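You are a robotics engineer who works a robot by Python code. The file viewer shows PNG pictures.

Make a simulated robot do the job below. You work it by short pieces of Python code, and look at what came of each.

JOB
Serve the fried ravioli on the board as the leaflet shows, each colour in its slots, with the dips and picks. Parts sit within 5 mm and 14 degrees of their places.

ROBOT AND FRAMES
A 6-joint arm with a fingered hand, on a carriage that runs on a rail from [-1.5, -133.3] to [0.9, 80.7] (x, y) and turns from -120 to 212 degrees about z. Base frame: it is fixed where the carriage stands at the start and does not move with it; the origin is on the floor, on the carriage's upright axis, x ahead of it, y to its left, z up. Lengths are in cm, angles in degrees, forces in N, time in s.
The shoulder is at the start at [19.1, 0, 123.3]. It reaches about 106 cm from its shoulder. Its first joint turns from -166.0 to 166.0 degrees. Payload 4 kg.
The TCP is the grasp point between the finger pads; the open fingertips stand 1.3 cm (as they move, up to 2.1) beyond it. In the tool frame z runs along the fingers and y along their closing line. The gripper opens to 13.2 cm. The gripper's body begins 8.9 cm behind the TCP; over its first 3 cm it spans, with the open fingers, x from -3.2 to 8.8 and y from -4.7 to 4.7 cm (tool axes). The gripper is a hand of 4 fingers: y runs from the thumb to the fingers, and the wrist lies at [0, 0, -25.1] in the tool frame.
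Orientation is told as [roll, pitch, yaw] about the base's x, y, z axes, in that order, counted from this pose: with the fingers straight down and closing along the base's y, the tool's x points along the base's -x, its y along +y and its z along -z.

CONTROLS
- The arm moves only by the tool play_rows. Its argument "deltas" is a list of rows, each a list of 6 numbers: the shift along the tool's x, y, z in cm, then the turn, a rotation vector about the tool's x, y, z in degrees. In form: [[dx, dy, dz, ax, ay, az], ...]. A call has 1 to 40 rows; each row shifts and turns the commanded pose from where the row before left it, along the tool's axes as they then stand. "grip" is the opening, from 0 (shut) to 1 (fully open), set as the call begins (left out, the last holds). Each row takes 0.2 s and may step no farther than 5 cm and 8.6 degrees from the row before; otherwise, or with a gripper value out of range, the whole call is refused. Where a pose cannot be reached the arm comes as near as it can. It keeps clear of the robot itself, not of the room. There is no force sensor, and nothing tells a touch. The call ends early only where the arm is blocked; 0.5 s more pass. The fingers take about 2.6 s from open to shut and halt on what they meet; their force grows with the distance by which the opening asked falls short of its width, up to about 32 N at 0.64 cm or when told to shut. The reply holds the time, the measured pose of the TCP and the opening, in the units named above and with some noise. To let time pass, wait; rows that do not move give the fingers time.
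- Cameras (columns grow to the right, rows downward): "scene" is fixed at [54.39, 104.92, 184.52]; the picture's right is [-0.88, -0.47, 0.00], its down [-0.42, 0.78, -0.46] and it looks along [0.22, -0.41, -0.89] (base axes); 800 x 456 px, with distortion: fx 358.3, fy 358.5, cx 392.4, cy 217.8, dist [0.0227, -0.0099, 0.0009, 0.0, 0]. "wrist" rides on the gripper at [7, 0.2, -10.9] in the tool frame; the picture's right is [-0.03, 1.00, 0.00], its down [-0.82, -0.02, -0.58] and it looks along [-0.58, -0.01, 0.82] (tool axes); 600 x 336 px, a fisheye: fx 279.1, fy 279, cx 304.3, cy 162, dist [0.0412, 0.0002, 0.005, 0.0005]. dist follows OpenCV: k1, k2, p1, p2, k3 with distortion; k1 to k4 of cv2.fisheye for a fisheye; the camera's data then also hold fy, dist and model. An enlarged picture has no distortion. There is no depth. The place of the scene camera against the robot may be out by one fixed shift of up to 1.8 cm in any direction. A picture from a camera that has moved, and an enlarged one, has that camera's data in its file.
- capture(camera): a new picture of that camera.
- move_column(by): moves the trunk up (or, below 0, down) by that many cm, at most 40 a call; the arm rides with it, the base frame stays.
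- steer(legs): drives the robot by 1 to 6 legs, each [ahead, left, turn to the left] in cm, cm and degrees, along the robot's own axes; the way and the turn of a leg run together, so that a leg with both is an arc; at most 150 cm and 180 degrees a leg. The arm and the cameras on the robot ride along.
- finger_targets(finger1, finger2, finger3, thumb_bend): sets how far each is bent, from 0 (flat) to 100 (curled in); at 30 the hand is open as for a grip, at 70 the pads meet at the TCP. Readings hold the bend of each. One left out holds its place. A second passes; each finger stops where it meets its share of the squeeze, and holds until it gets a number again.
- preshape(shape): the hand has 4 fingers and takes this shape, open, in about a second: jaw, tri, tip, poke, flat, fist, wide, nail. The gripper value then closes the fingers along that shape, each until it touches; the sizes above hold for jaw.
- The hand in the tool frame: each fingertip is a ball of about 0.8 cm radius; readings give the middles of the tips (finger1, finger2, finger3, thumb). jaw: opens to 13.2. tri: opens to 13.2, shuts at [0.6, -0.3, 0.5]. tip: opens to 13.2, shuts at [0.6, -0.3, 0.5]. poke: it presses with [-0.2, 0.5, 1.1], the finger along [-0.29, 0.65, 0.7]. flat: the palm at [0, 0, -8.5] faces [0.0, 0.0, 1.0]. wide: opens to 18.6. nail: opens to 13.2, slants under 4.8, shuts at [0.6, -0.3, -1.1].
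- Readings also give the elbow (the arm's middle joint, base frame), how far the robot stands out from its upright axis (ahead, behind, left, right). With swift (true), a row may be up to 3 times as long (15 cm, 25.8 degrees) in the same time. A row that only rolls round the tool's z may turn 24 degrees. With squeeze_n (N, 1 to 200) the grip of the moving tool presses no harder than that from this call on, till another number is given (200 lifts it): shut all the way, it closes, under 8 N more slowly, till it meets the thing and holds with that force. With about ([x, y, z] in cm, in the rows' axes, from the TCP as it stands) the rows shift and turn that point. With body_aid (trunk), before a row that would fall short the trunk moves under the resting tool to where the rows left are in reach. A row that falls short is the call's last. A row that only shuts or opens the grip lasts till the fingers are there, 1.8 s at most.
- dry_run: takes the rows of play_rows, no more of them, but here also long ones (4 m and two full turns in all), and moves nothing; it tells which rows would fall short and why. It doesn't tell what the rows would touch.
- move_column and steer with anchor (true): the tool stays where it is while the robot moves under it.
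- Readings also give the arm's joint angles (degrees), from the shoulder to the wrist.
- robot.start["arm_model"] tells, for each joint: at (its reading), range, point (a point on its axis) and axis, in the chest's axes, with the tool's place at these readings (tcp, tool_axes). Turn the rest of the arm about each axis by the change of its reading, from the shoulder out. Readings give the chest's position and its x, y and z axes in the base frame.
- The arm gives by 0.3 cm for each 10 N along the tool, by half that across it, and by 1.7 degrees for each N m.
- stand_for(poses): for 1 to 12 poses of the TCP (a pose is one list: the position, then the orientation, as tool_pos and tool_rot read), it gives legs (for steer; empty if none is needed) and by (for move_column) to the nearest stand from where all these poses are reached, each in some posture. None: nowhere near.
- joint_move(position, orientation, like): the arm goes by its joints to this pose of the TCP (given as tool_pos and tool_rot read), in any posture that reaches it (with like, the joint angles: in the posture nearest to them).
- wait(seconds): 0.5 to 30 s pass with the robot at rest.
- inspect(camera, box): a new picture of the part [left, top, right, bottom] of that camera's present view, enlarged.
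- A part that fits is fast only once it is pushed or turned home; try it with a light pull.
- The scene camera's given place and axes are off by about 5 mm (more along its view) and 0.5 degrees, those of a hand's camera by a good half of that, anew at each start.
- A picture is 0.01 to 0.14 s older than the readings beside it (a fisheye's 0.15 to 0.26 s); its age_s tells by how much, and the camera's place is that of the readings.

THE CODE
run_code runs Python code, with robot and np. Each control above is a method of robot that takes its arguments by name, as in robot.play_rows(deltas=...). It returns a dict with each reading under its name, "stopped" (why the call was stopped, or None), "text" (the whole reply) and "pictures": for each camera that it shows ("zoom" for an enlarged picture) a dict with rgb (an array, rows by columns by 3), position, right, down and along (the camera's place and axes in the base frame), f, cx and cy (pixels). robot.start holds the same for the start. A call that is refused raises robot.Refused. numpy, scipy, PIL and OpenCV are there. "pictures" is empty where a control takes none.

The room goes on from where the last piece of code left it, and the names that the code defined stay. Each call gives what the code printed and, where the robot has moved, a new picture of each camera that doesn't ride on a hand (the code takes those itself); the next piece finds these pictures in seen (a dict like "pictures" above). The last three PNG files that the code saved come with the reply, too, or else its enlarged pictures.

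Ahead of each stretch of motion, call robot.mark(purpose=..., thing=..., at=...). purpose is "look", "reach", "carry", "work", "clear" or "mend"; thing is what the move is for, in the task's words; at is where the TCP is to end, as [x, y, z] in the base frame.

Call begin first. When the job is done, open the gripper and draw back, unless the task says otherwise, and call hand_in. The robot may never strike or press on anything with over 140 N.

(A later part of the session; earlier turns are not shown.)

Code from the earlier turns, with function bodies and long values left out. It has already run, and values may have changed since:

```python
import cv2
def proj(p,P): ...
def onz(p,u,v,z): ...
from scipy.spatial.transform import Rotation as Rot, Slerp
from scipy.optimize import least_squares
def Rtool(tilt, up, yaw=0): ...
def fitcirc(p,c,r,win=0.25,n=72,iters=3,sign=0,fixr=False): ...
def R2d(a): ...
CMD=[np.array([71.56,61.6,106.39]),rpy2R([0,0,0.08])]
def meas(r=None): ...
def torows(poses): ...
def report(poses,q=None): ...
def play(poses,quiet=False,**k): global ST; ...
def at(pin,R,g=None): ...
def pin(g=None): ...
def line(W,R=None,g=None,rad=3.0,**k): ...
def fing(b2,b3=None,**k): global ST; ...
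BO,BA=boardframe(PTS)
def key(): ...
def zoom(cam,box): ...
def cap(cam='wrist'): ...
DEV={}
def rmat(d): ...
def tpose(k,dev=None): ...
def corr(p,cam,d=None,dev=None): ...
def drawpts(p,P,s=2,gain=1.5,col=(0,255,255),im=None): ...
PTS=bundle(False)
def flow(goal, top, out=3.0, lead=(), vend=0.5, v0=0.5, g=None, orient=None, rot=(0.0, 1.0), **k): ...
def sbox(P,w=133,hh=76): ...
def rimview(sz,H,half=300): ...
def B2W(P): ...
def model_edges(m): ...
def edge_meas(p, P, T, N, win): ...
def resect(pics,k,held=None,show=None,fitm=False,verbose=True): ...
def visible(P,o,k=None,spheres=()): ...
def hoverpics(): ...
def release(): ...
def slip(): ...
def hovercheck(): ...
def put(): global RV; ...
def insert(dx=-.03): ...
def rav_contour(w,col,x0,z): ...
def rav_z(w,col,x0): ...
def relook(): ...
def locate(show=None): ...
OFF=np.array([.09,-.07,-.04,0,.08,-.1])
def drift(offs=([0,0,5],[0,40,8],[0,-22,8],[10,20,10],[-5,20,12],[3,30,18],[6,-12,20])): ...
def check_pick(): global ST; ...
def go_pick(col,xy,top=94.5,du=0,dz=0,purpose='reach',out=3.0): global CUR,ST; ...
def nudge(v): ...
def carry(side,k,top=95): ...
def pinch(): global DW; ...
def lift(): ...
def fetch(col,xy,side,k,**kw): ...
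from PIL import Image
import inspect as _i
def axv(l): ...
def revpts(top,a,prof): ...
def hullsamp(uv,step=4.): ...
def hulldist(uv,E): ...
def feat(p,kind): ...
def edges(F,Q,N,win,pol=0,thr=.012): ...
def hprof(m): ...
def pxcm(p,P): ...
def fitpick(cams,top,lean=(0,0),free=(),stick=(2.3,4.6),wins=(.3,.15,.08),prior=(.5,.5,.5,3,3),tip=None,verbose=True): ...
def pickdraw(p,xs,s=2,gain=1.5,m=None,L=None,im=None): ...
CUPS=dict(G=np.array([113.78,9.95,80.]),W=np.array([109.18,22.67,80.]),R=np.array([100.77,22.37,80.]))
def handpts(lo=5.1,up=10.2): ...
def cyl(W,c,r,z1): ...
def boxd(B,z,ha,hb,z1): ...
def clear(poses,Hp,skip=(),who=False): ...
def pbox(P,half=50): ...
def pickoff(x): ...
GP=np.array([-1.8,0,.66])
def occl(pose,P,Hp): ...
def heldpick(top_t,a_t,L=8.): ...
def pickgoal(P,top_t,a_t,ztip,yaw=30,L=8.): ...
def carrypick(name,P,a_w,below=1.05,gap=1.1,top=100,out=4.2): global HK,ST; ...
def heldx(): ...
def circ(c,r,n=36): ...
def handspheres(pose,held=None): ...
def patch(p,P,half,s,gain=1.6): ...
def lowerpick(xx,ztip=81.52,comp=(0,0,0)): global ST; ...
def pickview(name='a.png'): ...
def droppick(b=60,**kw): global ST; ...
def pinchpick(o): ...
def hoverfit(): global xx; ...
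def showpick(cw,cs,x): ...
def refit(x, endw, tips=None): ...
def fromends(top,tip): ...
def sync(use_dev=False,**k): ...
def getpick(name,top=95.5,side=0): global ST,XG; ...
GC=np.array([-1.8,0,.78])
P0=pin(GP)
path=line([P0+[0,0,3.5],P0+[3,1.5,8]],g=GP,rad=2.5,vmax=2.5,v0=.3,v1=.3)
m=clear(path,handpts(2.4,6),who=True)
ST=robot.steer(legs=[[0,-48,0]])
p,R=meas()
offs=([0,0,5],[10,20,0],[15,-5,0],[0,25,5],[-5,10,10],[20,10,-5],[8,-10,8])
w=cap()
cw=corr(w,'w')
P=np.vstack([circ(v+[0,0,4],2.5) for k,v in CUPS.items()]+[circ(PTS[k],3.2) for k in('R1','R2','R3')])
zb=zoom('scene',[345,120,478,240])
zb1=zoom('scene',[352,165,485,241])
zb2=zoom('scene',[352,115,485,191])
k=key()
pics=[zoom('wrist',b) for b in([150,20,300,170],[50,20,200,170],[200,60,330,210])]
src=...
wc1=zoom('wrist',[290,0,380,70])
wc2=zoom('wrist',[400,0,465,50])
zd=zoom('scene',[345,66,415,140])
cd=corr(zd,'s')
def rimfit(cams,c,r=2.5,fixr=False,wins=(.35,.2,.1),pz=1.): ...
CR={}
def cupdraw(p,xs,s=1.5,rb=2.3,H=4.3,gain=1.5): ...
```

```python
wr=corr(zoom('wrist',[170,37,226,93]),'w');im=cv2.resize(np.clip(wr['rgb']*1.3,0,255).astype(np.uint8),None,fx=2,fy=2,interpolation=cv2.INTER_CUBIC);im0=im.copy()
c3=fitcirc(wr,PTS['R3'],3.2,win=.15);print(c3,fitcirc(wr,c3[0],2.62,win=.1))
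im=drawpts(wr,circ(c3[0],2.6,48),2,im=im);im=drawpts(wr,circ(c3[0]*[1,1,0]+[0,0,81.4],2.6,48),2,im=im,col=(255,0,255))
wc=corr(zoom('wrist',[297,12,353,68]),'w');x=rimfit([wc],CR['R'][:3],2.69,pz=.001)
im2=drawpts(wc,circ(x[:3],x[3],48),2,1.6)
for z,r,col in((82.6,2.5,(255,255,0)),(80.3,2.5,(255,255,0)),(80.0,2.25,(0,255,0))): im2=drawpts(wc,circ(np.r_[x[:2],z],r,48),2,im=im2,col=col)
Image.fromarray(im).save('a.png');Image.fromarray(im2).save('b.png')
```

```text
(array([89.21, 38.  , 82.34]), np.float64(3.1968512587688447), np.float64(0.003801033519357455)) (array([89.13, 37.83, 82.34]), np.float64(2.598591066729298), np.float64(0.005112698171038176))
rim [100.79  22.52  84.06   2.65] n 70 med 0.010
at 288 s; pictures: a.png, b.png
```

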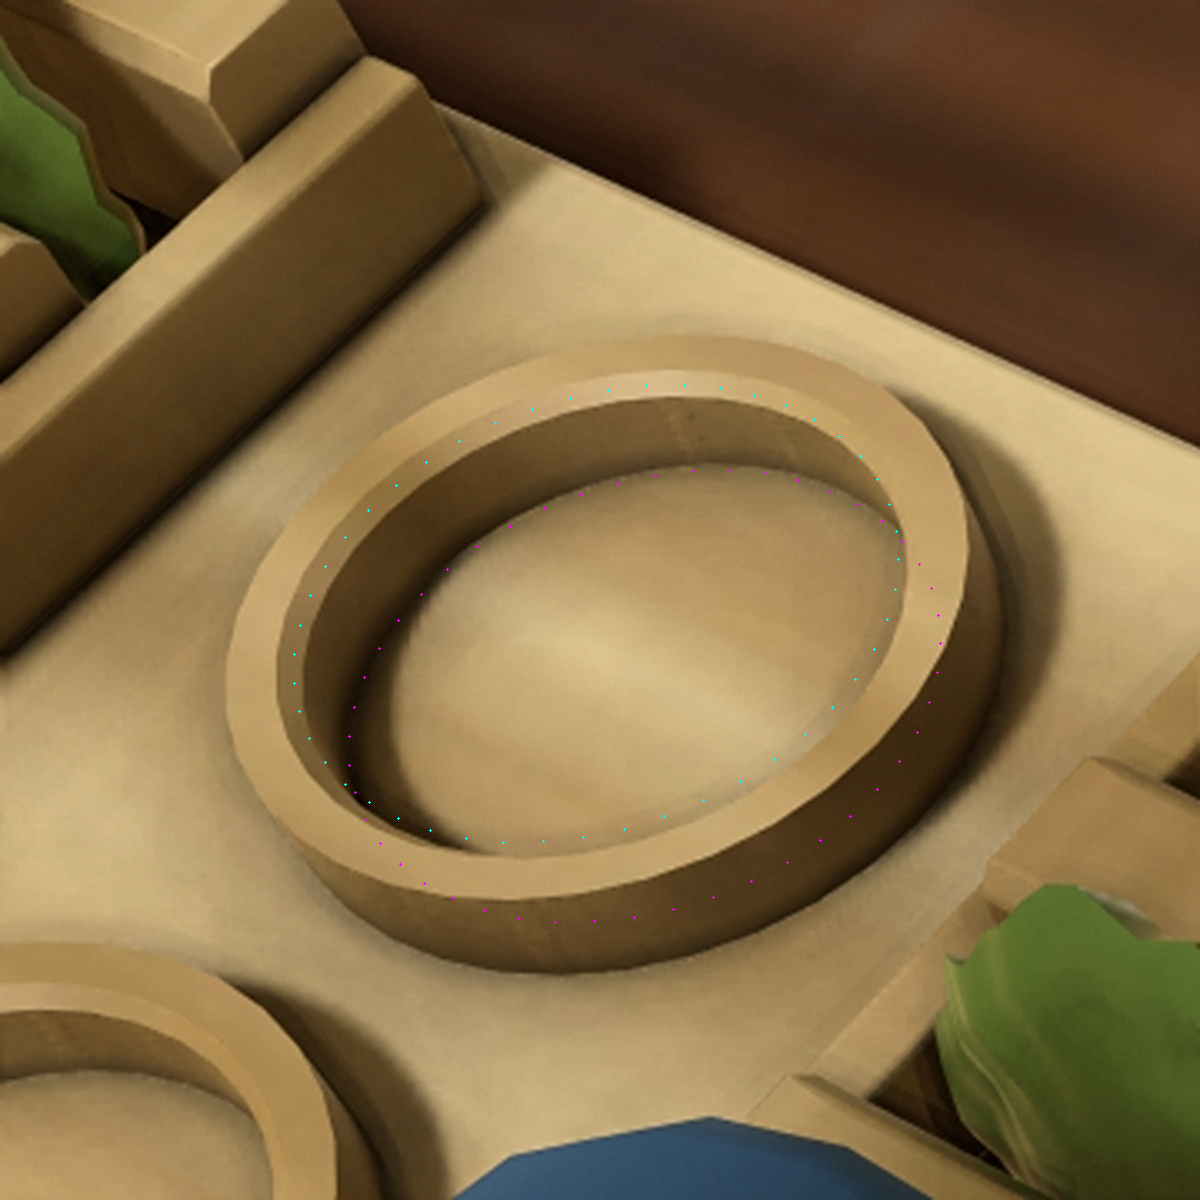

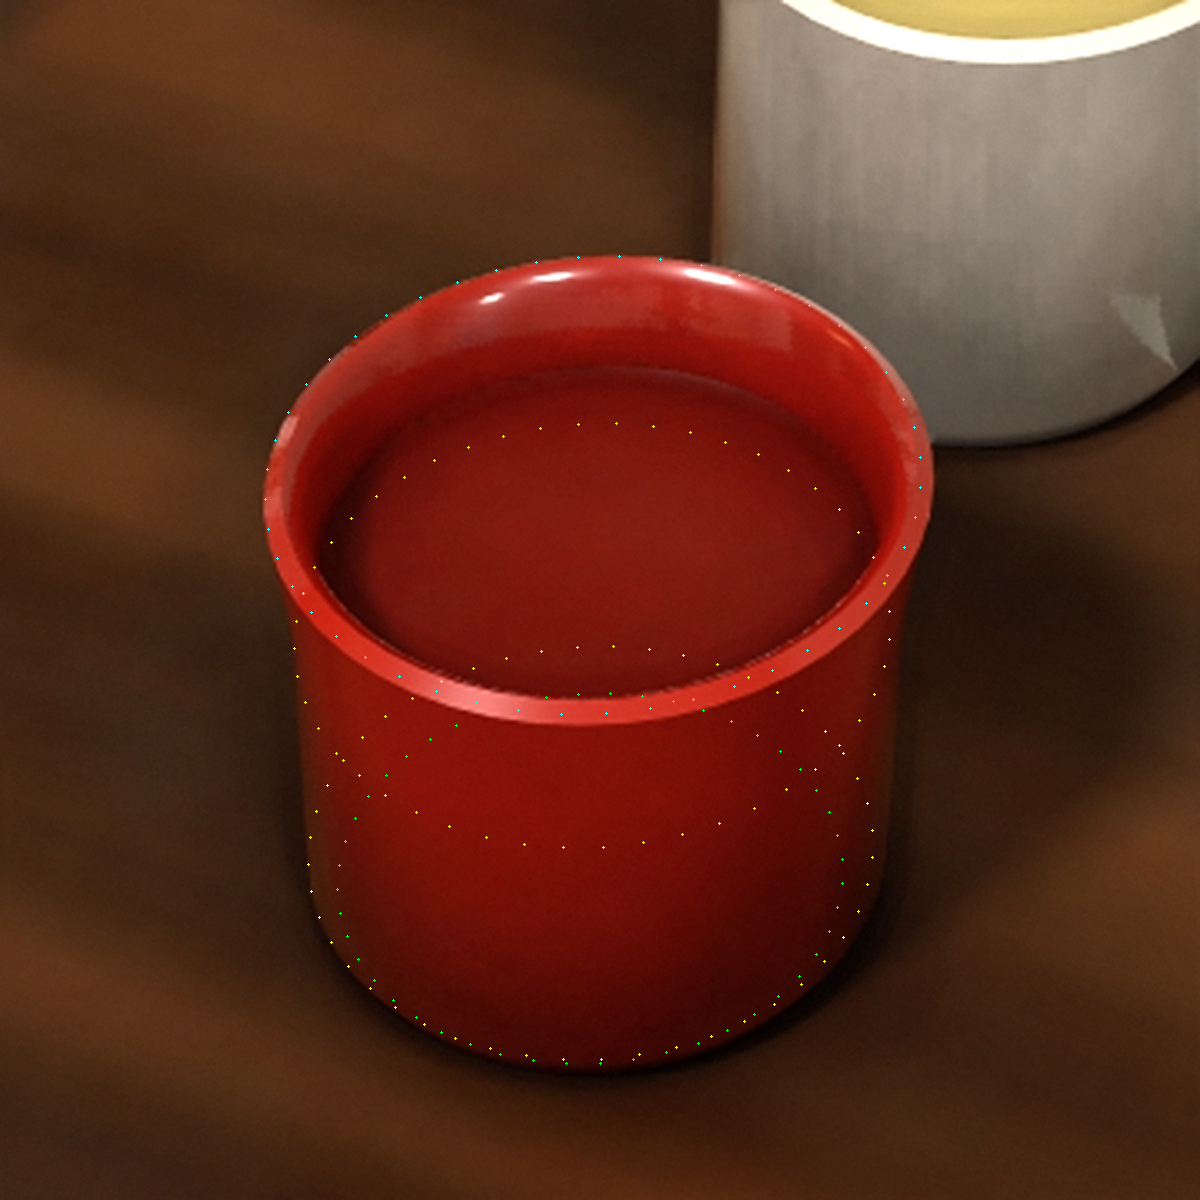

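```python
CUPS=dict(G=np.array([113.78,10.03,80.]),W=np.array([109.16,22.78,80.]),R=np.array([100.77,22.48,80.]));ZP=2.65
src=_i.getsource(clear).replace("cyl(W,v,2.5,v[2]+4)","cyl(W,v,2.7,v[2]+4.05)").replace("D['rav%d'%s]=np.minimum(boxd(Bs,z,9.6,2.4,86.05),boxd(Bs,z,9.8,3.6,85.2))","D['rav%d'%s]=np.minimum.reduce([boxd(Bs,z,9.6,2.2,86.1),boxd(Bs,z,9.8,3.2,85.3),boxd(Bs,z,9.8,3.8,84.4)]);D['rail%d'%s]=boxd(Bs,z,11.6,5.0,82.8)").replace("boxd(Bs,z,11.6,4.9,83.6)","boxd(Bs,z,11.6,4.4,83.6)");exec(src)
YAW=dict(R=25,W=15,G=-3);RING=dict(R='R3',W='R2',G='R1');DN=dict(R='red dip',W='white dip',G='green dip')
def cuppts(R):
    a=np.linspace(0,2*np.pi,12,endpoint=False);return np.array([np.r_[GC+R.T@np.array([2.2*np.cos(t),2.2*np.sin(t),dz]),.4] for t in a for dz in(-ZP+.4,1.)])
def cupreach(n,top,out=2.6):
    R=Rtool(60,1,YAW[n]);fw=np.r_[R2d(YAW[n])@[1,0],0]
    return flow(at(CUPS[n]+[0,0,ZP],R,GC),top,out=out,lead=[-2.6*fw+[0,0,3.2],-1.2*fw+[0,0,.7]],vend=.45,g=GC,rot=(.05,.92))
def cupcarry(n,top,base_t=None,a_t=None,gap=.8):
    base_t=GC+CMD[1].T@[0,0,-ZP] if base_t is None else base_t;a_t=CMD[1].T@[0,0,1.] if a_t is None else a_t
    R=Rtool(60,1,BA);R=Rot.from_rotvec(np.cross(R@a_t,[0,0,1])).as_matrix()@R;goal=(np.r_[PTS[RING[n]][:2],82.35+gap]-R@base_t,R)
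    Ra=CMD[1].copy();wv=Rot.from_matrix(R@Ra.T).as_rotvec()
    return flow(goal,top,out=3.0,lead=[[0,0,3.]],vend=.55,v0=.5,g=GC,orient=lambda t:Rot.from_rotvec(wv*t).as_matrix()@Ra,rot=(.05,.9),vmax=3.0)
keep=[CMD[0].copy(),CMD[1].copy()];C0={k:v.copy() for k,v in CUPS.items()};q=None
for n,t1,t2 in(('R',93,92.5),('W',92,93),('G',93,93.5)):
    pa_=cupreach(n,t1,out=0 if n=='R' else 2.6);Q=report(pa_,q);q=Q[-1,:7];print(q);clear(pa_,handpts(4.1,4.8),who=True);CMD[:]=pa_[-1];CUPS.pop(n)
    pb_=cupcarry(n,t2);Q=report(pb_,q);q=Q[-1,:7];print(q);clear(pb_,handpts(3.3,4.8),who=True);clear(pb_,cuppts(CMD[1]),who=True)
    CMD[:]=[pb_[-1][0]-[0,0,1.75],pb_[-1][1]];clear([CMD],handpts(4.1,4.8),who=True);CUPS[n]=np.r_[PTS[RING[n]][:2],81.4];print()
CMD[:]=keep;CUPS=C0
```

```text
13 rows; jmin [  9.  50.  76. -68. -56. 105.] jmax [ 30.  77. 119. -48. -40. 113.] max step [3. 4. 6. 4. 2. 1.] err 0.001
[  9.14  76.95   0.    76.4  -48.9  -39.66 112.98]
block:12.2 block:12.7 block:12.4 rav-1:11.1 rav-1:8.6 rav-1:6.0 rav-1:3.6 rav-1:2.2 rav-1:2.2 R:1.1 R:0.8 R:0.6 R:0.6
14 rows; jmin [-18.  58.  77. -49. -51.  84.] jmax [  9.  76. 107.  24. -38. 114.] max step [ 4.  4.  7. 12.  2.  7.] err 0.001
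[-18.01  66.37   0.   103.54  23.79 -50.67  85.32]
ribs-1:2.1 rav-1:2.9 rav-1:4.4 rav-1:5.5 rav-1:6.1 rav-1:6.9 rav-1:7.1 rav-1:6.5 rav-1:6.2 rav-1:5.6 rav-1:4.2 rav-1:3.0 rav-1:2.4 rav-1:2.1
table:0.6 table:2.1 W:3.5 ribs-1:5.5 rav-1:5.3 rav-1:4.6 rav-1:4.3 rav-1:4.6 rav-1:5.2 rav-1:5.2 R3:3.8 R3:2.3 R3:1.3 R3:0.8
rav-1:0.7

14 rows; jmin [-18.  60.  57. -42. -51.  85.] jmax [  6.  84. 105.  24. -26. 119.] max step [ 4.  5.  8. 13.  4.  9.] err 0.0
[  5.12  83.72   0.    57.47 -42.19 -25.77 119.08]
R:0.6 R:0.8 R:2.9 rav-1:4.6 R:6.3 R:7.7 leaflet:7.6 leaflet:5.0 leaflet:3.9 W:2.2 W:1.1 W:0.8 W:0.6 W:0.6
18 rows; jmin [-22.  56.  58. -42. -60.  87.] jmax [  5.  83. 119.  25. -26. 119.] max step [ 3.  5.  8. 11.  3.  9.] err 0.001
[-21.69  64.51   0.   115.79  24.73 -60.28  90.15]
leaflet:2.3 leaflet:2.4 leaflet:2.4 leaflet:2.4 leaflet:4.0 leaflet:6.4 rav-1:8.6 R:8.2 rav-1:7.4 rav-1:6.7 rav-1:6.6 rav-1:6.6 rav-1:6.5 rav-1:5.7 rav1:4.3 rav1:3.1 rav1:2.4 rav1:2.1
table:0.7 table:2.1 table:4.7 leaflet:4.8 leaflet:4.4 leaflet:5.2 leaflet:6.7 rav-1:5.6 rav-1:4.7 rav-1:4.7 rav-1:5.0 R:5.0 R:4.3 R:3.4 R:2.8 R2:2.3 R2:1.3 R2:0.8
rav1:0.7

18 rows; jmin [-22.  57.  37. -30. -61.  86.] jmax [ 10.  92. 118.  25. -11. 117.] max step [ 4.  5. 10.  6.  4.  5.] err 0.001
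[  9.55  91.94   0.    37.31 -30.4  -10.54 116.91]
W:0.6 W:0.9 W:3.0 rav-1:4.4 rav-1:5.3 rav-1:5.9 rav-1:6.8 rav-1:7.9 rav-1:9.1 leaflet:9.4 G:9.6 G:6.9 G:4.5 G:2.4 G:1.1 G:0.8 G:0.6 G:0.6
24 rows; jmin [-27.  53.  39. -30. -70.  87.] jmax [ 10.  91. 130.  28. -11. 116.] max step [ 3.  5. 10.  8.  4.  8.] err 0.001
[-26.78  64.42   0.   126.4   27.44 -69.51  95.73]
table:2.6 table:4.0 table:6.5 table:8.1 table:9.2 table:10.1 leaflet:9.9 leaflet:9.7 rav-1:9.4 rav-1:8.6 rav-1:7.8 rav-1:7.1 rav-1:7.0 rav-1:7.0 rav-1:7.0 rav-1:6.9 rav-1:6.6 rav-1:6.3 rav-1:6.1 rav-1:5.5 rav-1:4.2 rav-1:3.1 rav-1:2.4 rav-1:2.1
table:0.6 table:2.1 table:4.6 table:6.2 table:7.3 table:8.1 table:8.8 table:9.4 ribs-1:8.6 rav-1:7.0 rav-1:5.4 rav-1:4.9 rav-1:5.0 rav-1:5.1 rav-1:5.1 rav-1:5.0 rav-1:4.8 W:4.9 W:4.1 W:3.3 W:2.7 R1:2.3 R1:1.3 R1:0.8
rav-1:0.7
at 288 s; pictures: none, as the robot has not moved
```

```python
CB=[228,102,392,266]
def getcup(n,top,out=2.6):
    global ST,HC
    path=cupreach(n,top,out);Q=report(path);m=clear(path,handpts(4.1,4.8));assert m.min()>.4 and m[3:-5].min()>1.8 and Q[:,7].max()<.05,m
    d=robot.dry_run(deltas=torows(path));assert 'every row is in reach' in d['text'],d['text']
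    robot.mark(purpose='reach',thing=DN[n],at=list(np.round(path[-1][0],1)));play(path,squeeze_n=18);ST=robot.wait(seconds=.5);HC=dict(n=n);return cuplook()
def cuplook(name='b.png'):
    c=corr(zoom('wrist',CB),'w',dev=np.zeros(6));x=rimfit([c],CUPS[HC['n']]+[0,0,4.05],2.70,fixr=True,wins=(.18,.1,.06),pz=.3) 
    d=x[:3]-pin(GC);fw=CMD[1][:,2]*[1,1,0];fw/=np.linalg.norm(fw);o=np.array([d@fw,d@np.cross([0,0,1],fw),d[2]]);print('fwd,left,rim above pinch',o,'reading',meas()[0]-CMD[0]-OFF[:3])
    im=drawpts(c,circ(x[:3],2.7,60),1.5,1.6);Image.fromarray(drawpts(c,circ(x[:3]-[0,0,3.75],2.54,60),1.5,im=im,col=(255,255,0))).save(name);HC['rim']=x[:3];return o
o=getcup('R',93,out=0)
```

```text
13 rows; jmin [  9.  50.  76. -68. -56. 105.] jmax [ 30.  77. 119. -48. -40. 113.] max step [3. 4. 6. 4. 2. 1.] err 0.001
t 291.2 pos [100.99  22.34  84.37] err [ 0.02 -0.23 -0.23] rot err [ 0.1   0.27 -0.05] bend [46.0, 50.0, 50.0, 46.0] J [9.2, 77.2, 0.0, 76.0, -49.3, -39.4, 113.6]
rim [100.63  22.57  84.13   2.7 ] n 91 med 0.002
fwd,left,rim above pinch [-0.09  0.14  1.48] reading [-0.07 -0.15 -0.18]
at 292 s; pictures: scene, b.png
```

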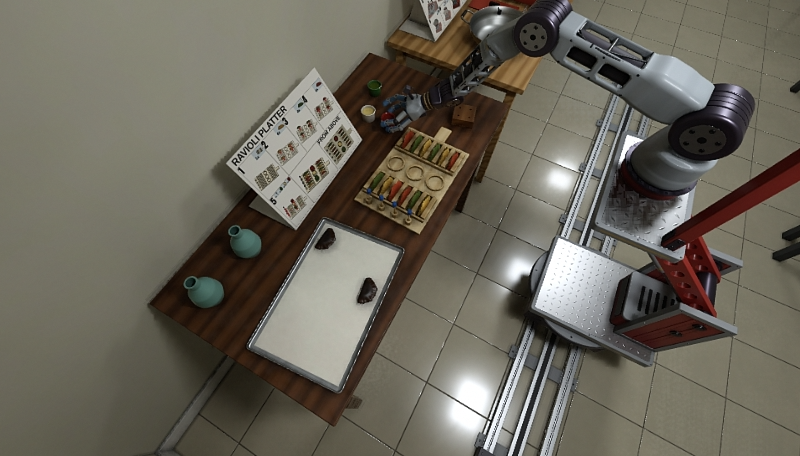

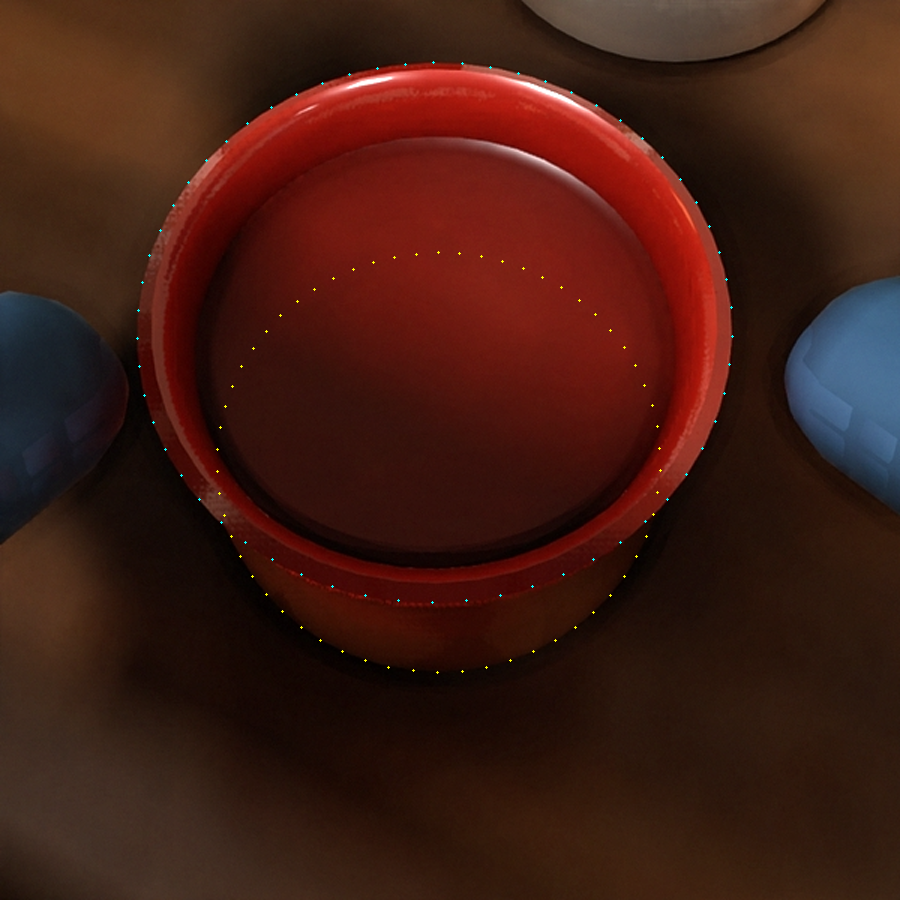

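```python
fing(70);print(ST['fingertips']);o=cuplook()
```

```text
t 292.7 [46.0, 55.0, 55.0, 46.0] [[-1.81, 3.1, 0.87], [-1.8, -3.16, 0.89]] [100.96, 22.34, 84.4] None
[[1.75, 4.83, 0.52], [-1.81, 3.1, 0.87], [-1.8, -3.16, 0.89], [1.79, -4.79, 0.59]]
rim [100.74  22.44  84.11   2.7 ] n 91 med 0.002
fwd,left,rim above pinch [-0.04 -0.02  1.46] reading [-0.1  -0.16 -0.16]
at 293 s; pictures: scene, b.png
```

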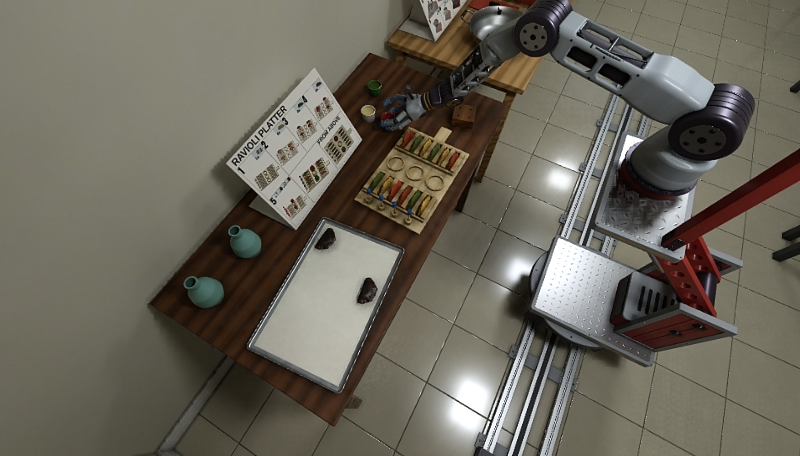

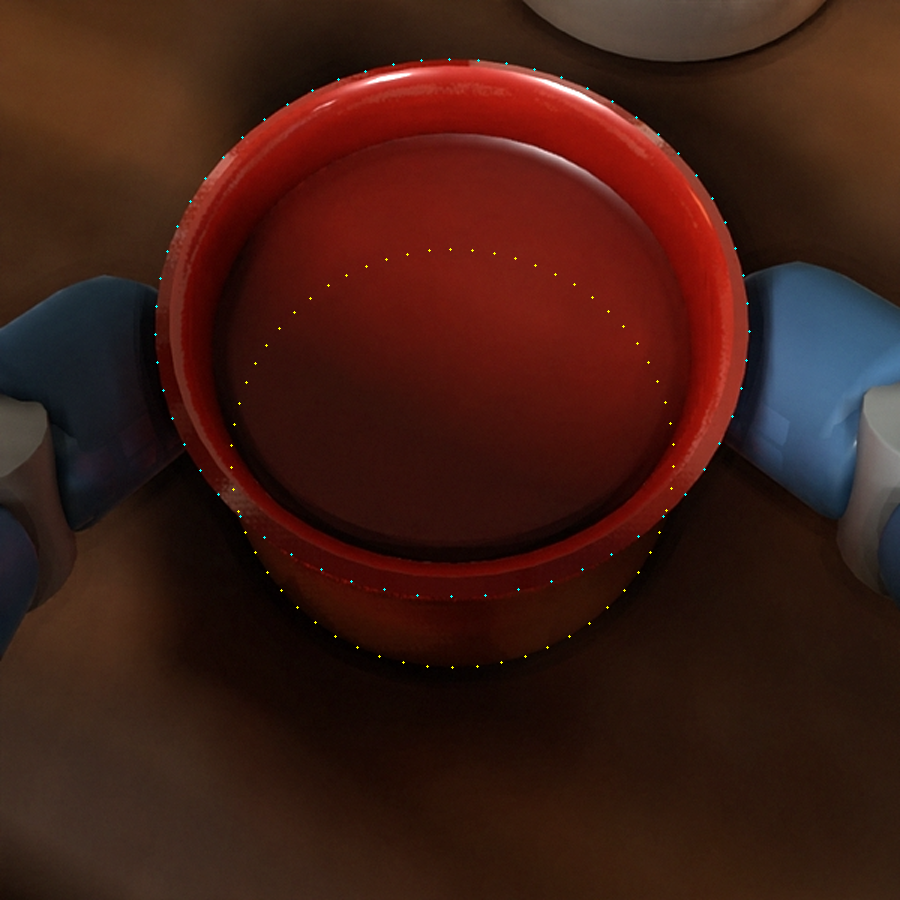

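```python
RB=[[200,60,420,280],[120,90,300,270],[320,90,500,270]]
def heldcup(): return np.array([np.r_[HC['base']+s*HC['a'],2.9] for s in(.5,1.5,2.5,3.5)])
def carrycup(top):
    global ST
    n=HC['n'];CUPS.pop(n,None);Rr=CMD[1].T;HC['a']=Rr@[0,0,1.];HC['rim_t']=Rr@(HC['rim']-CMD[0]);HC['base']=HC['rim_t']-4.05*HC['a'];HC['pic0']=zoom('wrist',CB)
    path=cupcarry(n,top,HC['base'],HC['a']);Q=report(path);m=clear(path,handpts(3.2,4.8));m2=clear(path,cuppts(CMD[1]));print(m.min(),m2[2:-3].min())
    assert m.min()>1.5 and m2[2:-3].min()>1.8 and Q[:,7].max()<.05
    d=robot.dry_run(deltas=torows(path));assert 'every row is in reach' in d['text'],d['text']
    robot.mark(purpose='carry',thing=DN[n],at=list(np.round(path[-1][0]-[0,0,1.75],1)));play(path);ST=robot.wait(seconds=.5);cuphover()
def cuphover(fit=True):
    k=key();rd=meas()[0]-CMD[0]-OFF[:3];DEV[k]=np.r_[rd,0,0,0];P=PTS[RING[HC['n']]]
    DEV[k]=resect([zoom('wrist',b) for b in RB],k,heldcup())[0];print('reading',rd,'drift',drift(offs=offs)-OFF)
    w=zoom('wrist',CB);cw=corr(w,'w');t,R=tpose(k);c0=corr(w,'w',dev=np.zeros(6))
    x=rimfit([c0],CMD[0]+CMD[1]@HC['rim_t'],2.7,fixr=True,wins=(.18,.1,.06),pz=.3);rt=CMD[1].T@(x[:3]-CMD[0]);print('slip of rim',CMD[1]@(rt-HC['rim_t']))
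    rim=t+R@rt;a=R@HC['a'];base=rim-4.05*a;HC['now']=base;print('base off ring',base-P)
    cs=corr(zoom('scene',sbox(P+[0,0,2])),'s');pb2=patch(cs,P+[0,0,2],112,4);out=[]
    for p,s,g in((cw,1.5,1.6),(pb2,1,1)):
        im=drawpts(p,circ(rim,2.7,60),s,g);im=drawpts(p,circ(base+[0,0,.3],2.54,60),s,im=im,col=(255,255,0));out.append(drawpts(p,circ(P,3.2,60),s,im=im,col=(255,0,255))[:896])
    Image.fromarray(np.hstack(out)).save('a.png')
carrycup(92.5)
```

```text
14 rows; jmin [-18.  58.  77. -49. -51.  84.] jmax [  9.  76. 107.  24. -38. 114.] max step [ 4.  4.  7. 12.  2.  7.] err 0.001
2.083361129712636 3.503586692594152
t 296.0 pos [89.73 37.71 87.71] err [ 0.25 -0.28  0.03] rot err [-0.05  0.   -0.09] bend [46.0, 55.0, 55.0, 46.0] J [-17.7, 66.5, 0.0, 103.1, 23.7, -50.3, 85.2]
resect 69 [ 0.33 -0.25 -0.04 -0.03  0.04 -0.04] sd [0.02 0.03 0.03] n 51 med 0.013 {}
reading [ 0.15 -0.22  0.07] drift [ 0.1  -0.06 -0.04 -0.01 -0.03 -0.03]
rim [89.27 37.99 87.15  2.7 ] n 89 med 0.002
slip of rim [ 0.06  0.01 -0.05]
base off ring [ 0.38 -0.24  0.72]
at 296 s; pictures: scene, a.png
```

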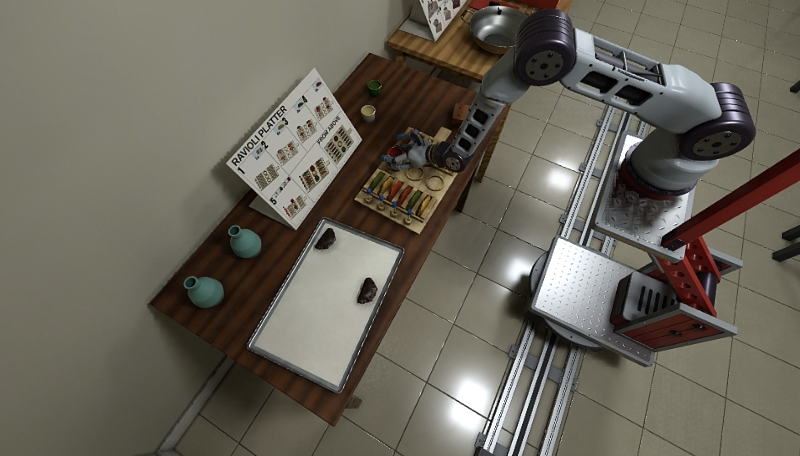

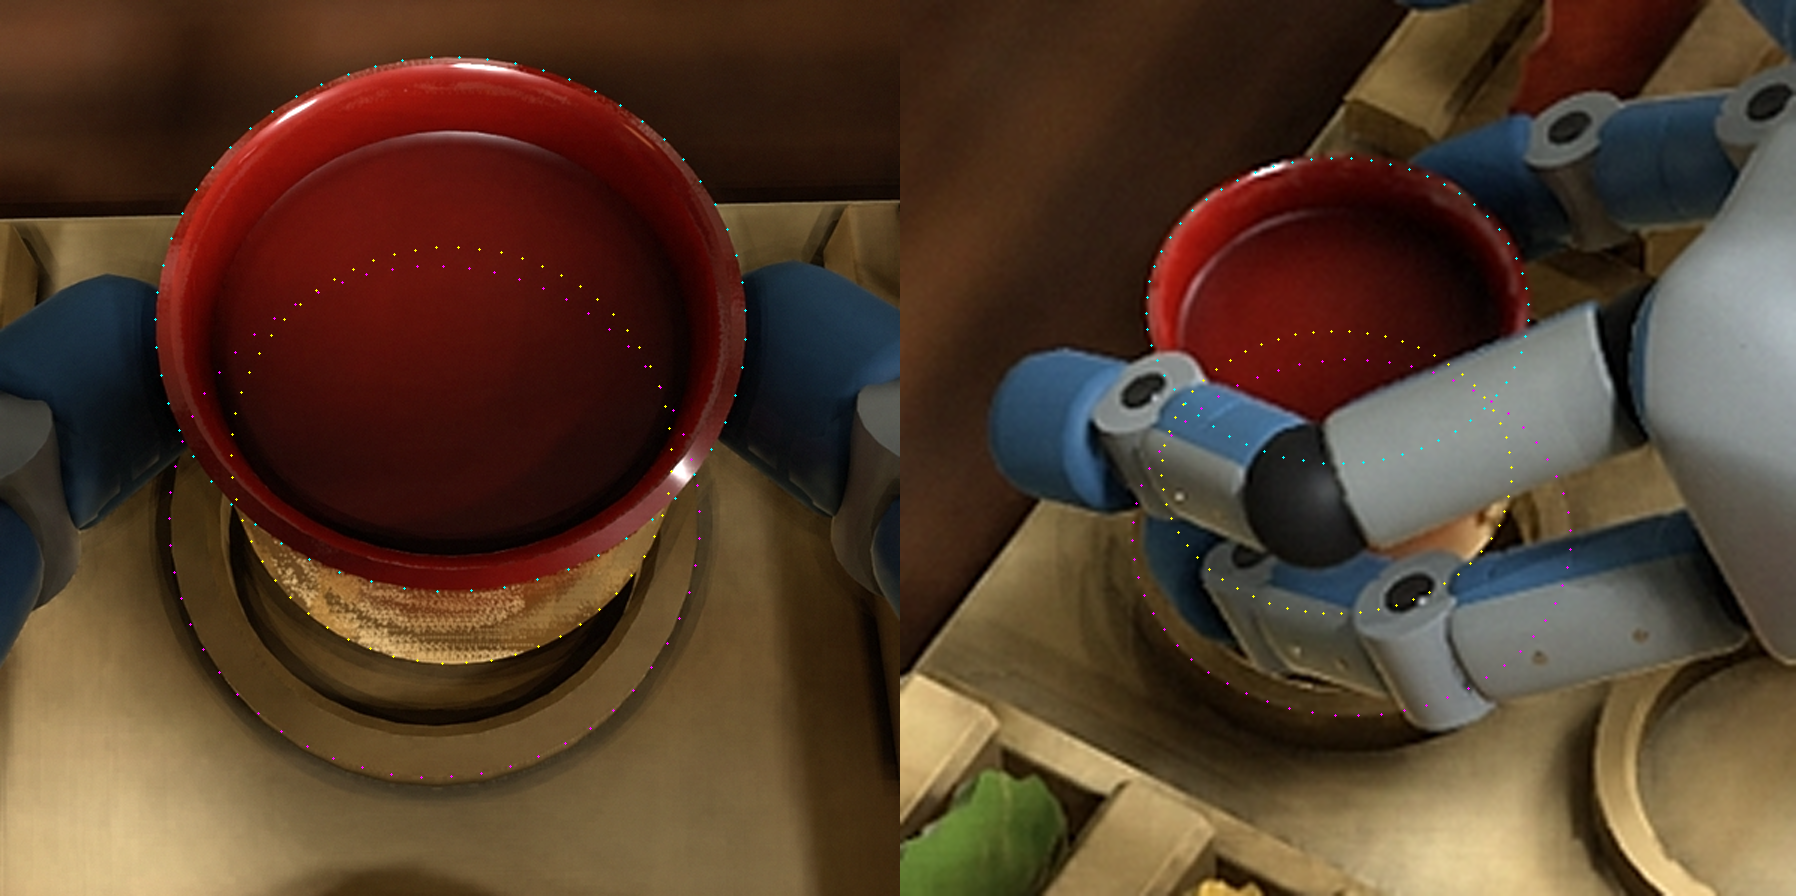

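```python
def lowercup(gain=.72,extra=0.):
    global ST
    P=PTS[RING[HC['n']]];o=HC['now']-np.r_[P[:2],81.4];p0,R=CMD[0].copy(),CMD[1].copy()
    play([(p0-np.r_[gain*u*o[:2],zf*(o[2]+extra)],R) for u,zf in zip([.6,1,1,1,1,1],[.06,.2,.42,.68,.9,1])]);ST=robot.wait(seconds=.5);cuphover()
lowercup()
```

```text
t 298.0 pos [89.36 37.96 85.91] err [ 0.16 -0.21 -0.11] rot err [-0.04  0.2  -0.09] bend [46.0, 55.0, 55.0, 46.0] J [-18.2, 68.7, 0.0, 102.1, 23.9, -51.4, 85.7]
resect 70 [ 0.17 -0.1  -0.09  0.02 -0.01 -0.08] sd [0.02 0.03 0.03] n 33 med 0.004 {}
reading [ 0.08 -0.15 -0.06] drift [ 0.1  -0.05 -0.06 -0.03 -0.1  -0.06]
rim [88.99 38.17 85.49  2.7 ] n 93 med 0.004
slip of rim [ 0.06  0.01 -0.05]
base off ring [-0.05  0.08 -0.99]
at 298 s; pictures: scene, a.png
```

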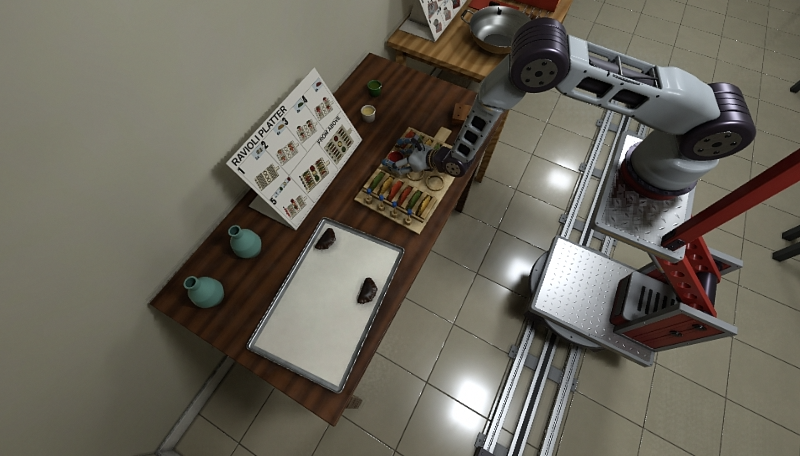

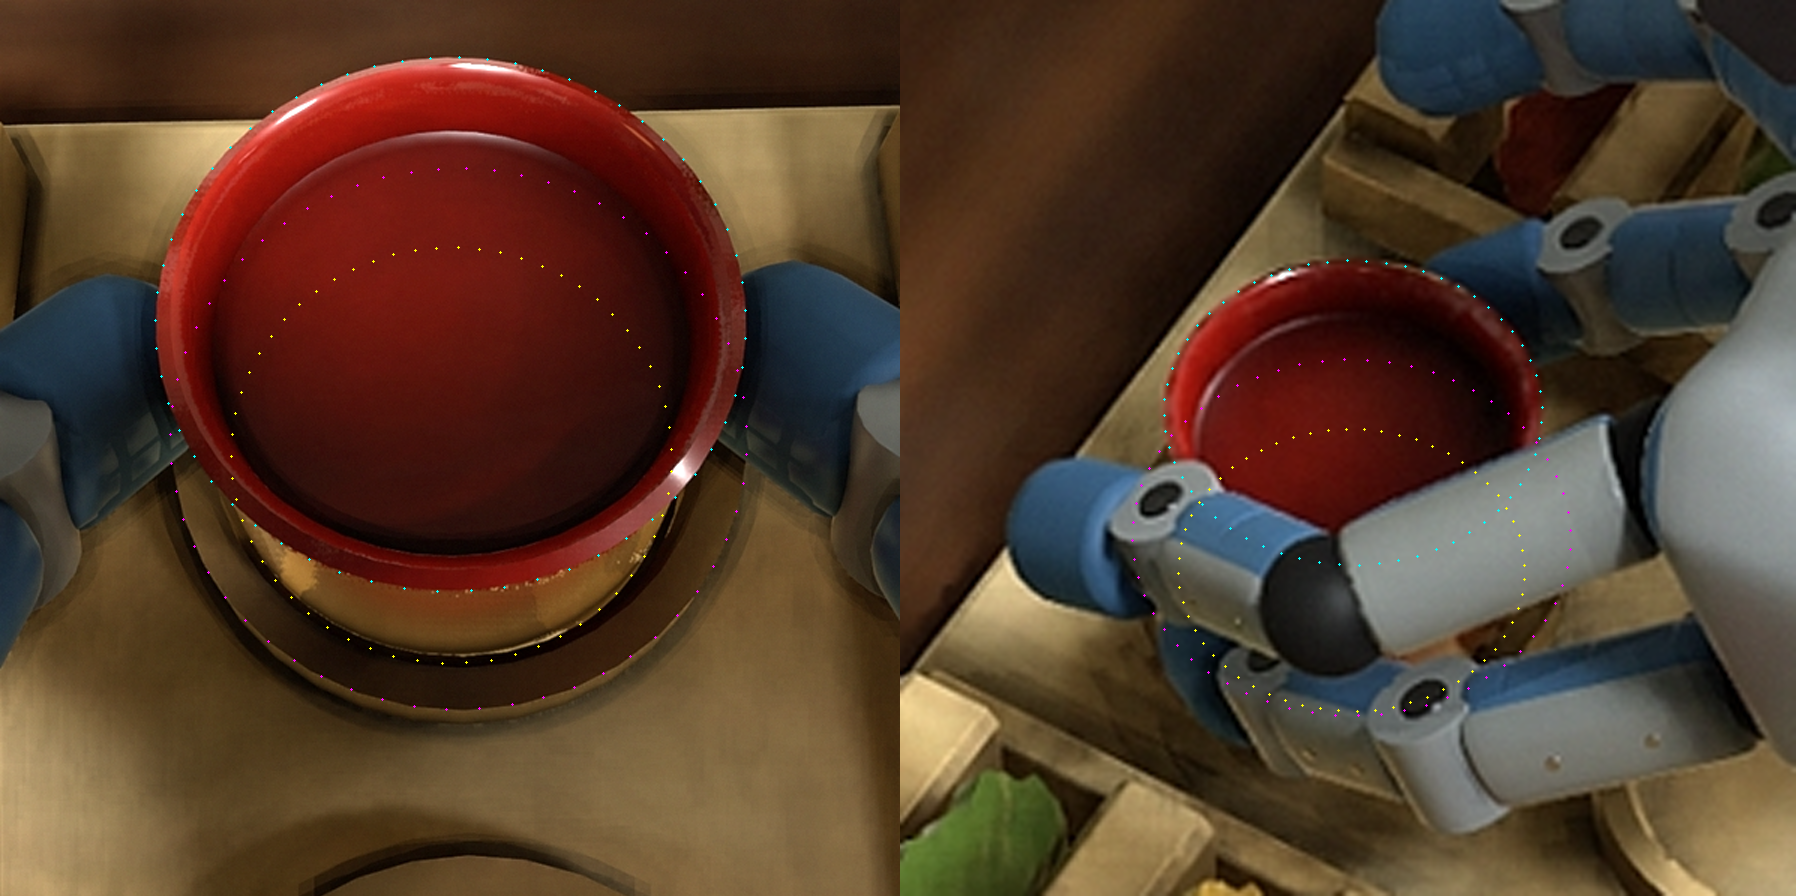

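```python
def dropcup():
    n=HC['n'];robot.mark(purpose='clear',thing=DN[n],at=list(np.round(CMD[0]+[0,0,3],1)));fing(50);cuphover();CUPS[n]=np.r_[HC['now'][:2],81.4]
dropcup()
```

```text
t 299.6 [46.0, 50.0, 50.0, 46.0] [[-1.83, 4.11, 0.61], [-1.78, -4.16, 0.64]] [89.36, 37.95, 85.95] None
resect 70 [ 0.16 -0.1  -0.05 -0.02  0.01 -0.04] sd [0.02 0.03 0.04] n 28 med 0.003 {}
reading [ 0.07 -0.15 -0.03] drift [ 0.07 -0.06 -0.01 -0.1   0.02 -0.03]
rim [89.03 38.19 85.42  2.7 ] n 93 med 0.004
slip of rim [ 0.09  0.02 -0.12]
base off ring [-0.02  0.1  -1.02]
at 300 s; pictures: scene, a.png
```

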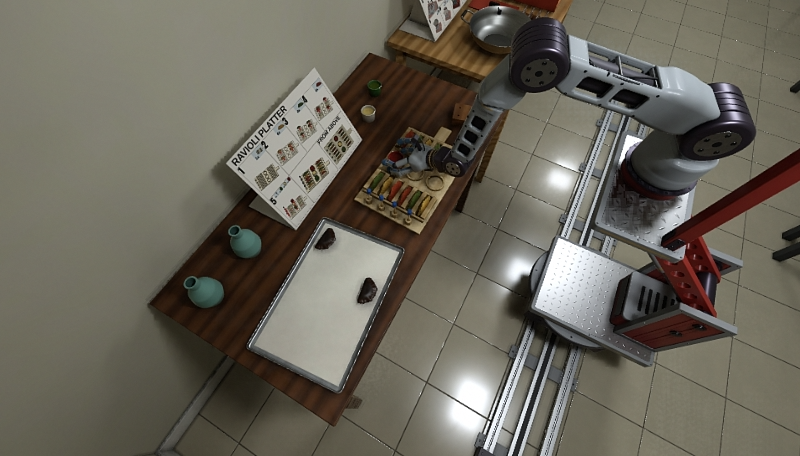

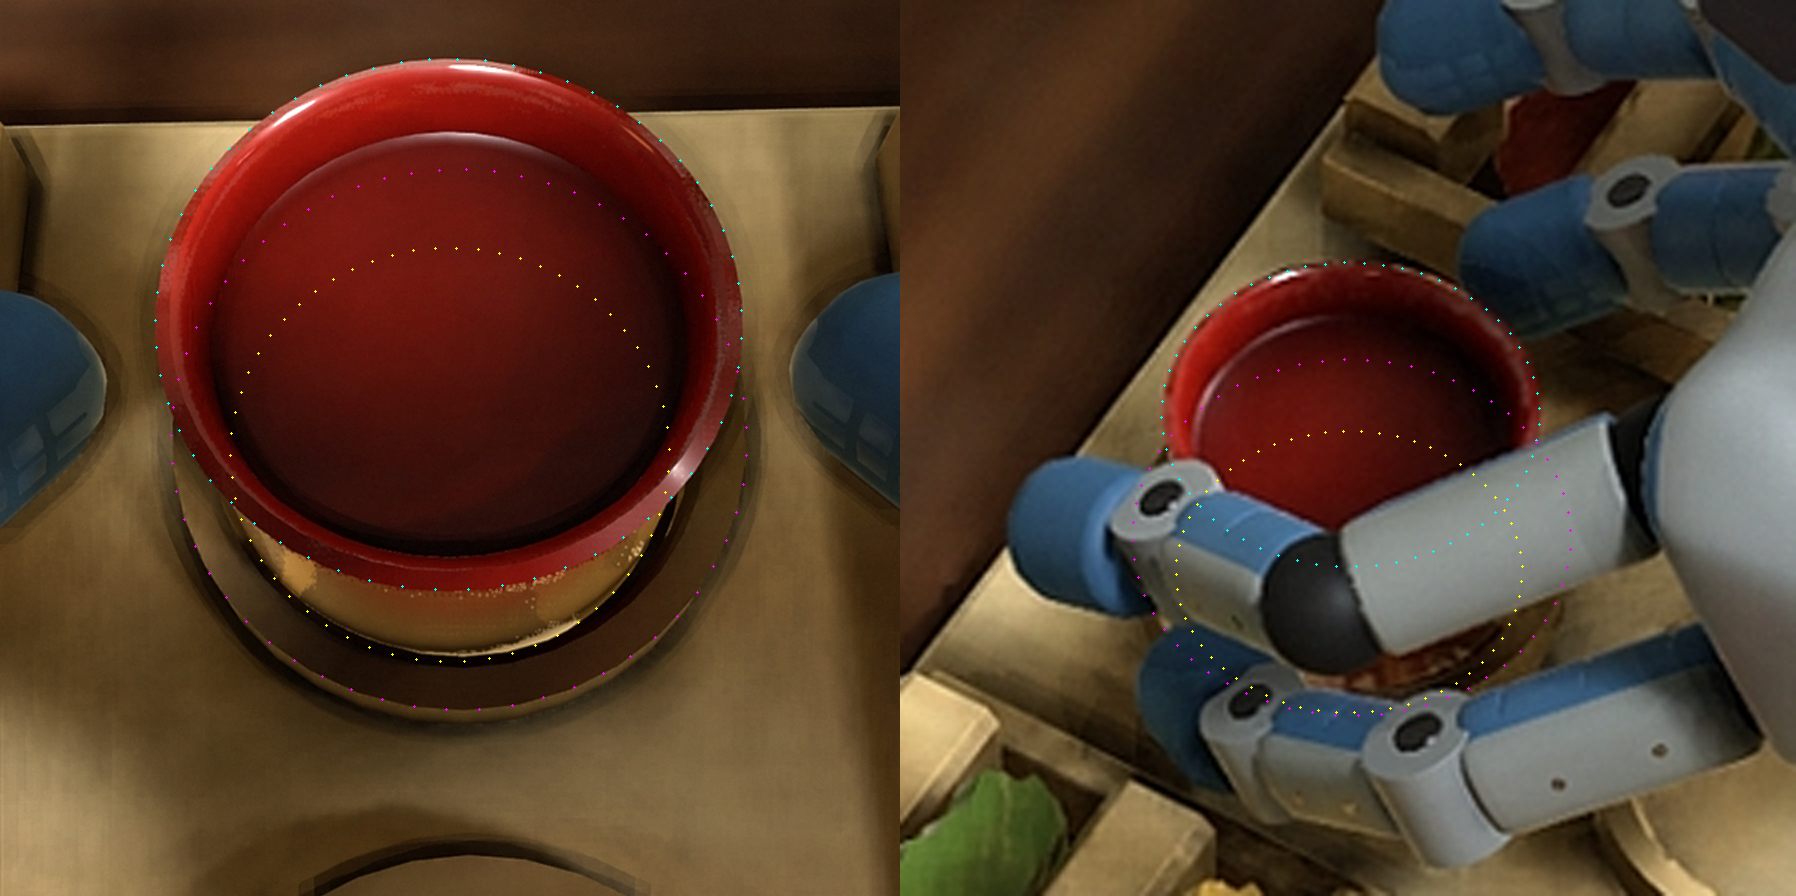

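```python
sync(offs=offs);o=getcup('W',92.5,out=3.0)
```

```text
sync [ 0.07 -0.06 -0.01 -0.1   0.02 -0.03] [ 0.16 -0.1  -0.05 -0.02  0.01 -0.04] -> [ 0.07 -0.06 -0.01 -0.1   0.02 -0.03]
14 rows; jmin [-18.  60.  57. -42. -51.  84.] jmax [  6.  84. 106.  24. -26. 119.] max step [ 4.  5.  9. 13.  4.  9.] err 0.0
t 302.8 pos [109.34  22.58  84.58] err [-0.04 -0.26 -0.02] rot err [ 0.09  0.23 -0.24] bend [46.0, 50.0, 50.0, 46.0] J [5.2, 83.7, 0.0, 57.5, -42.4, -25.6, 119.4]
rim [109.13  22.94  84.07   2.7 ] n 99 med 0.003
fwd,left,rim above pinch [0.01 0.16 1.42] reading [-0.15 -0.22  0.  ]
at 303 s; pictures: scene, b.png
```

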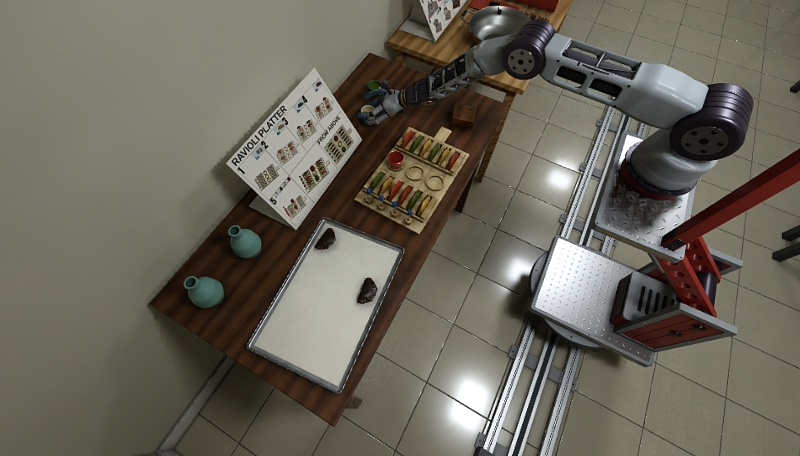

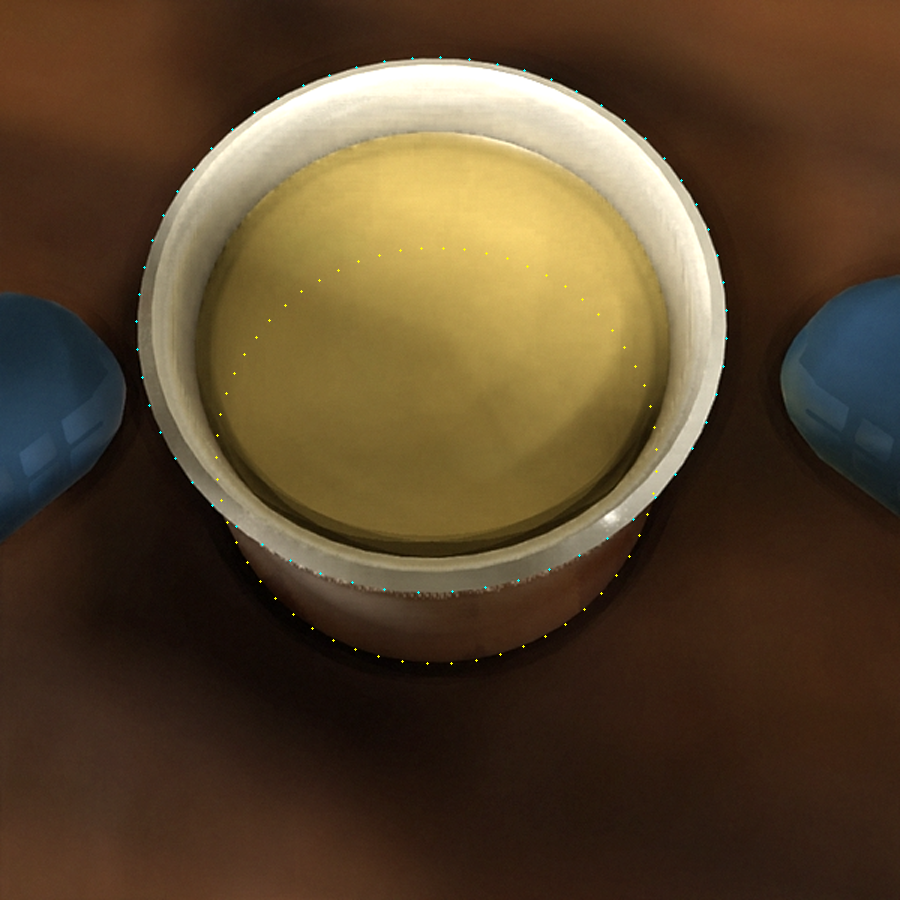

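```python
def pinchcup():
    fing(70);F=np.array(ST['fingertips']);o=cuplook();assert 6.0<F[1,1]-F[2,1]<6.5 and abs(o[0])<.3 and abs(o[1])<.3 and 1.2<o[2]<1.7
pinchcup();carrycup(93)
```

```text
t 304.4 [46.0, 55.0, 55.0, 46.0] [[-1.8, 3.13, 0.87], [-1.9, -3.07, 0.88]] [109.31, 22.55, 84.58] None
rim [109.2   22.82  84.06   2.7 ] n 97 med 0.003
fwd,left,rim above pinch [0.05 0.03 1.41] reading [-0.16 -0.22  0.02]
18 rows; jmin [-22.  56.  58. -42. -60.  87.] jmax [  5.  83. 119.  25. -26. 119.] max step [ 3.  5.  8. 11.  3.  9.] err 0.001
2.1057302259860506 2.8189769481339138
t 308.5 pos [81.52 38.18 87.67] err [-0.08 -0.15 -0.07] rot err [ 0.15 -0.01  0.15] bend [46.0, 55.0, 55.0, 46.0] J [-21.6, 64.7, 0.0, 116.0, 24.3, -60.6, 90.5]
resect 72 [-0.03 -0.1  -0.1   0.06 -0.11  0.16] sd [0.02 0.02 0.03] n 95 med 0.015 {}
reading [-0.17 -0.09 -0.03] drift [ 0.03  0.06  0.01  0.11 -0.08 -0.  ]
rim [81.49 38.33 87.13  2.7 ] n 97 med 0.003
slip of rim [ 0.06 -0.03 -0.07]
base off ring [ 0.04 -0.12  0.64]
at 309 s; pictures: scene, b.png, a.png
```

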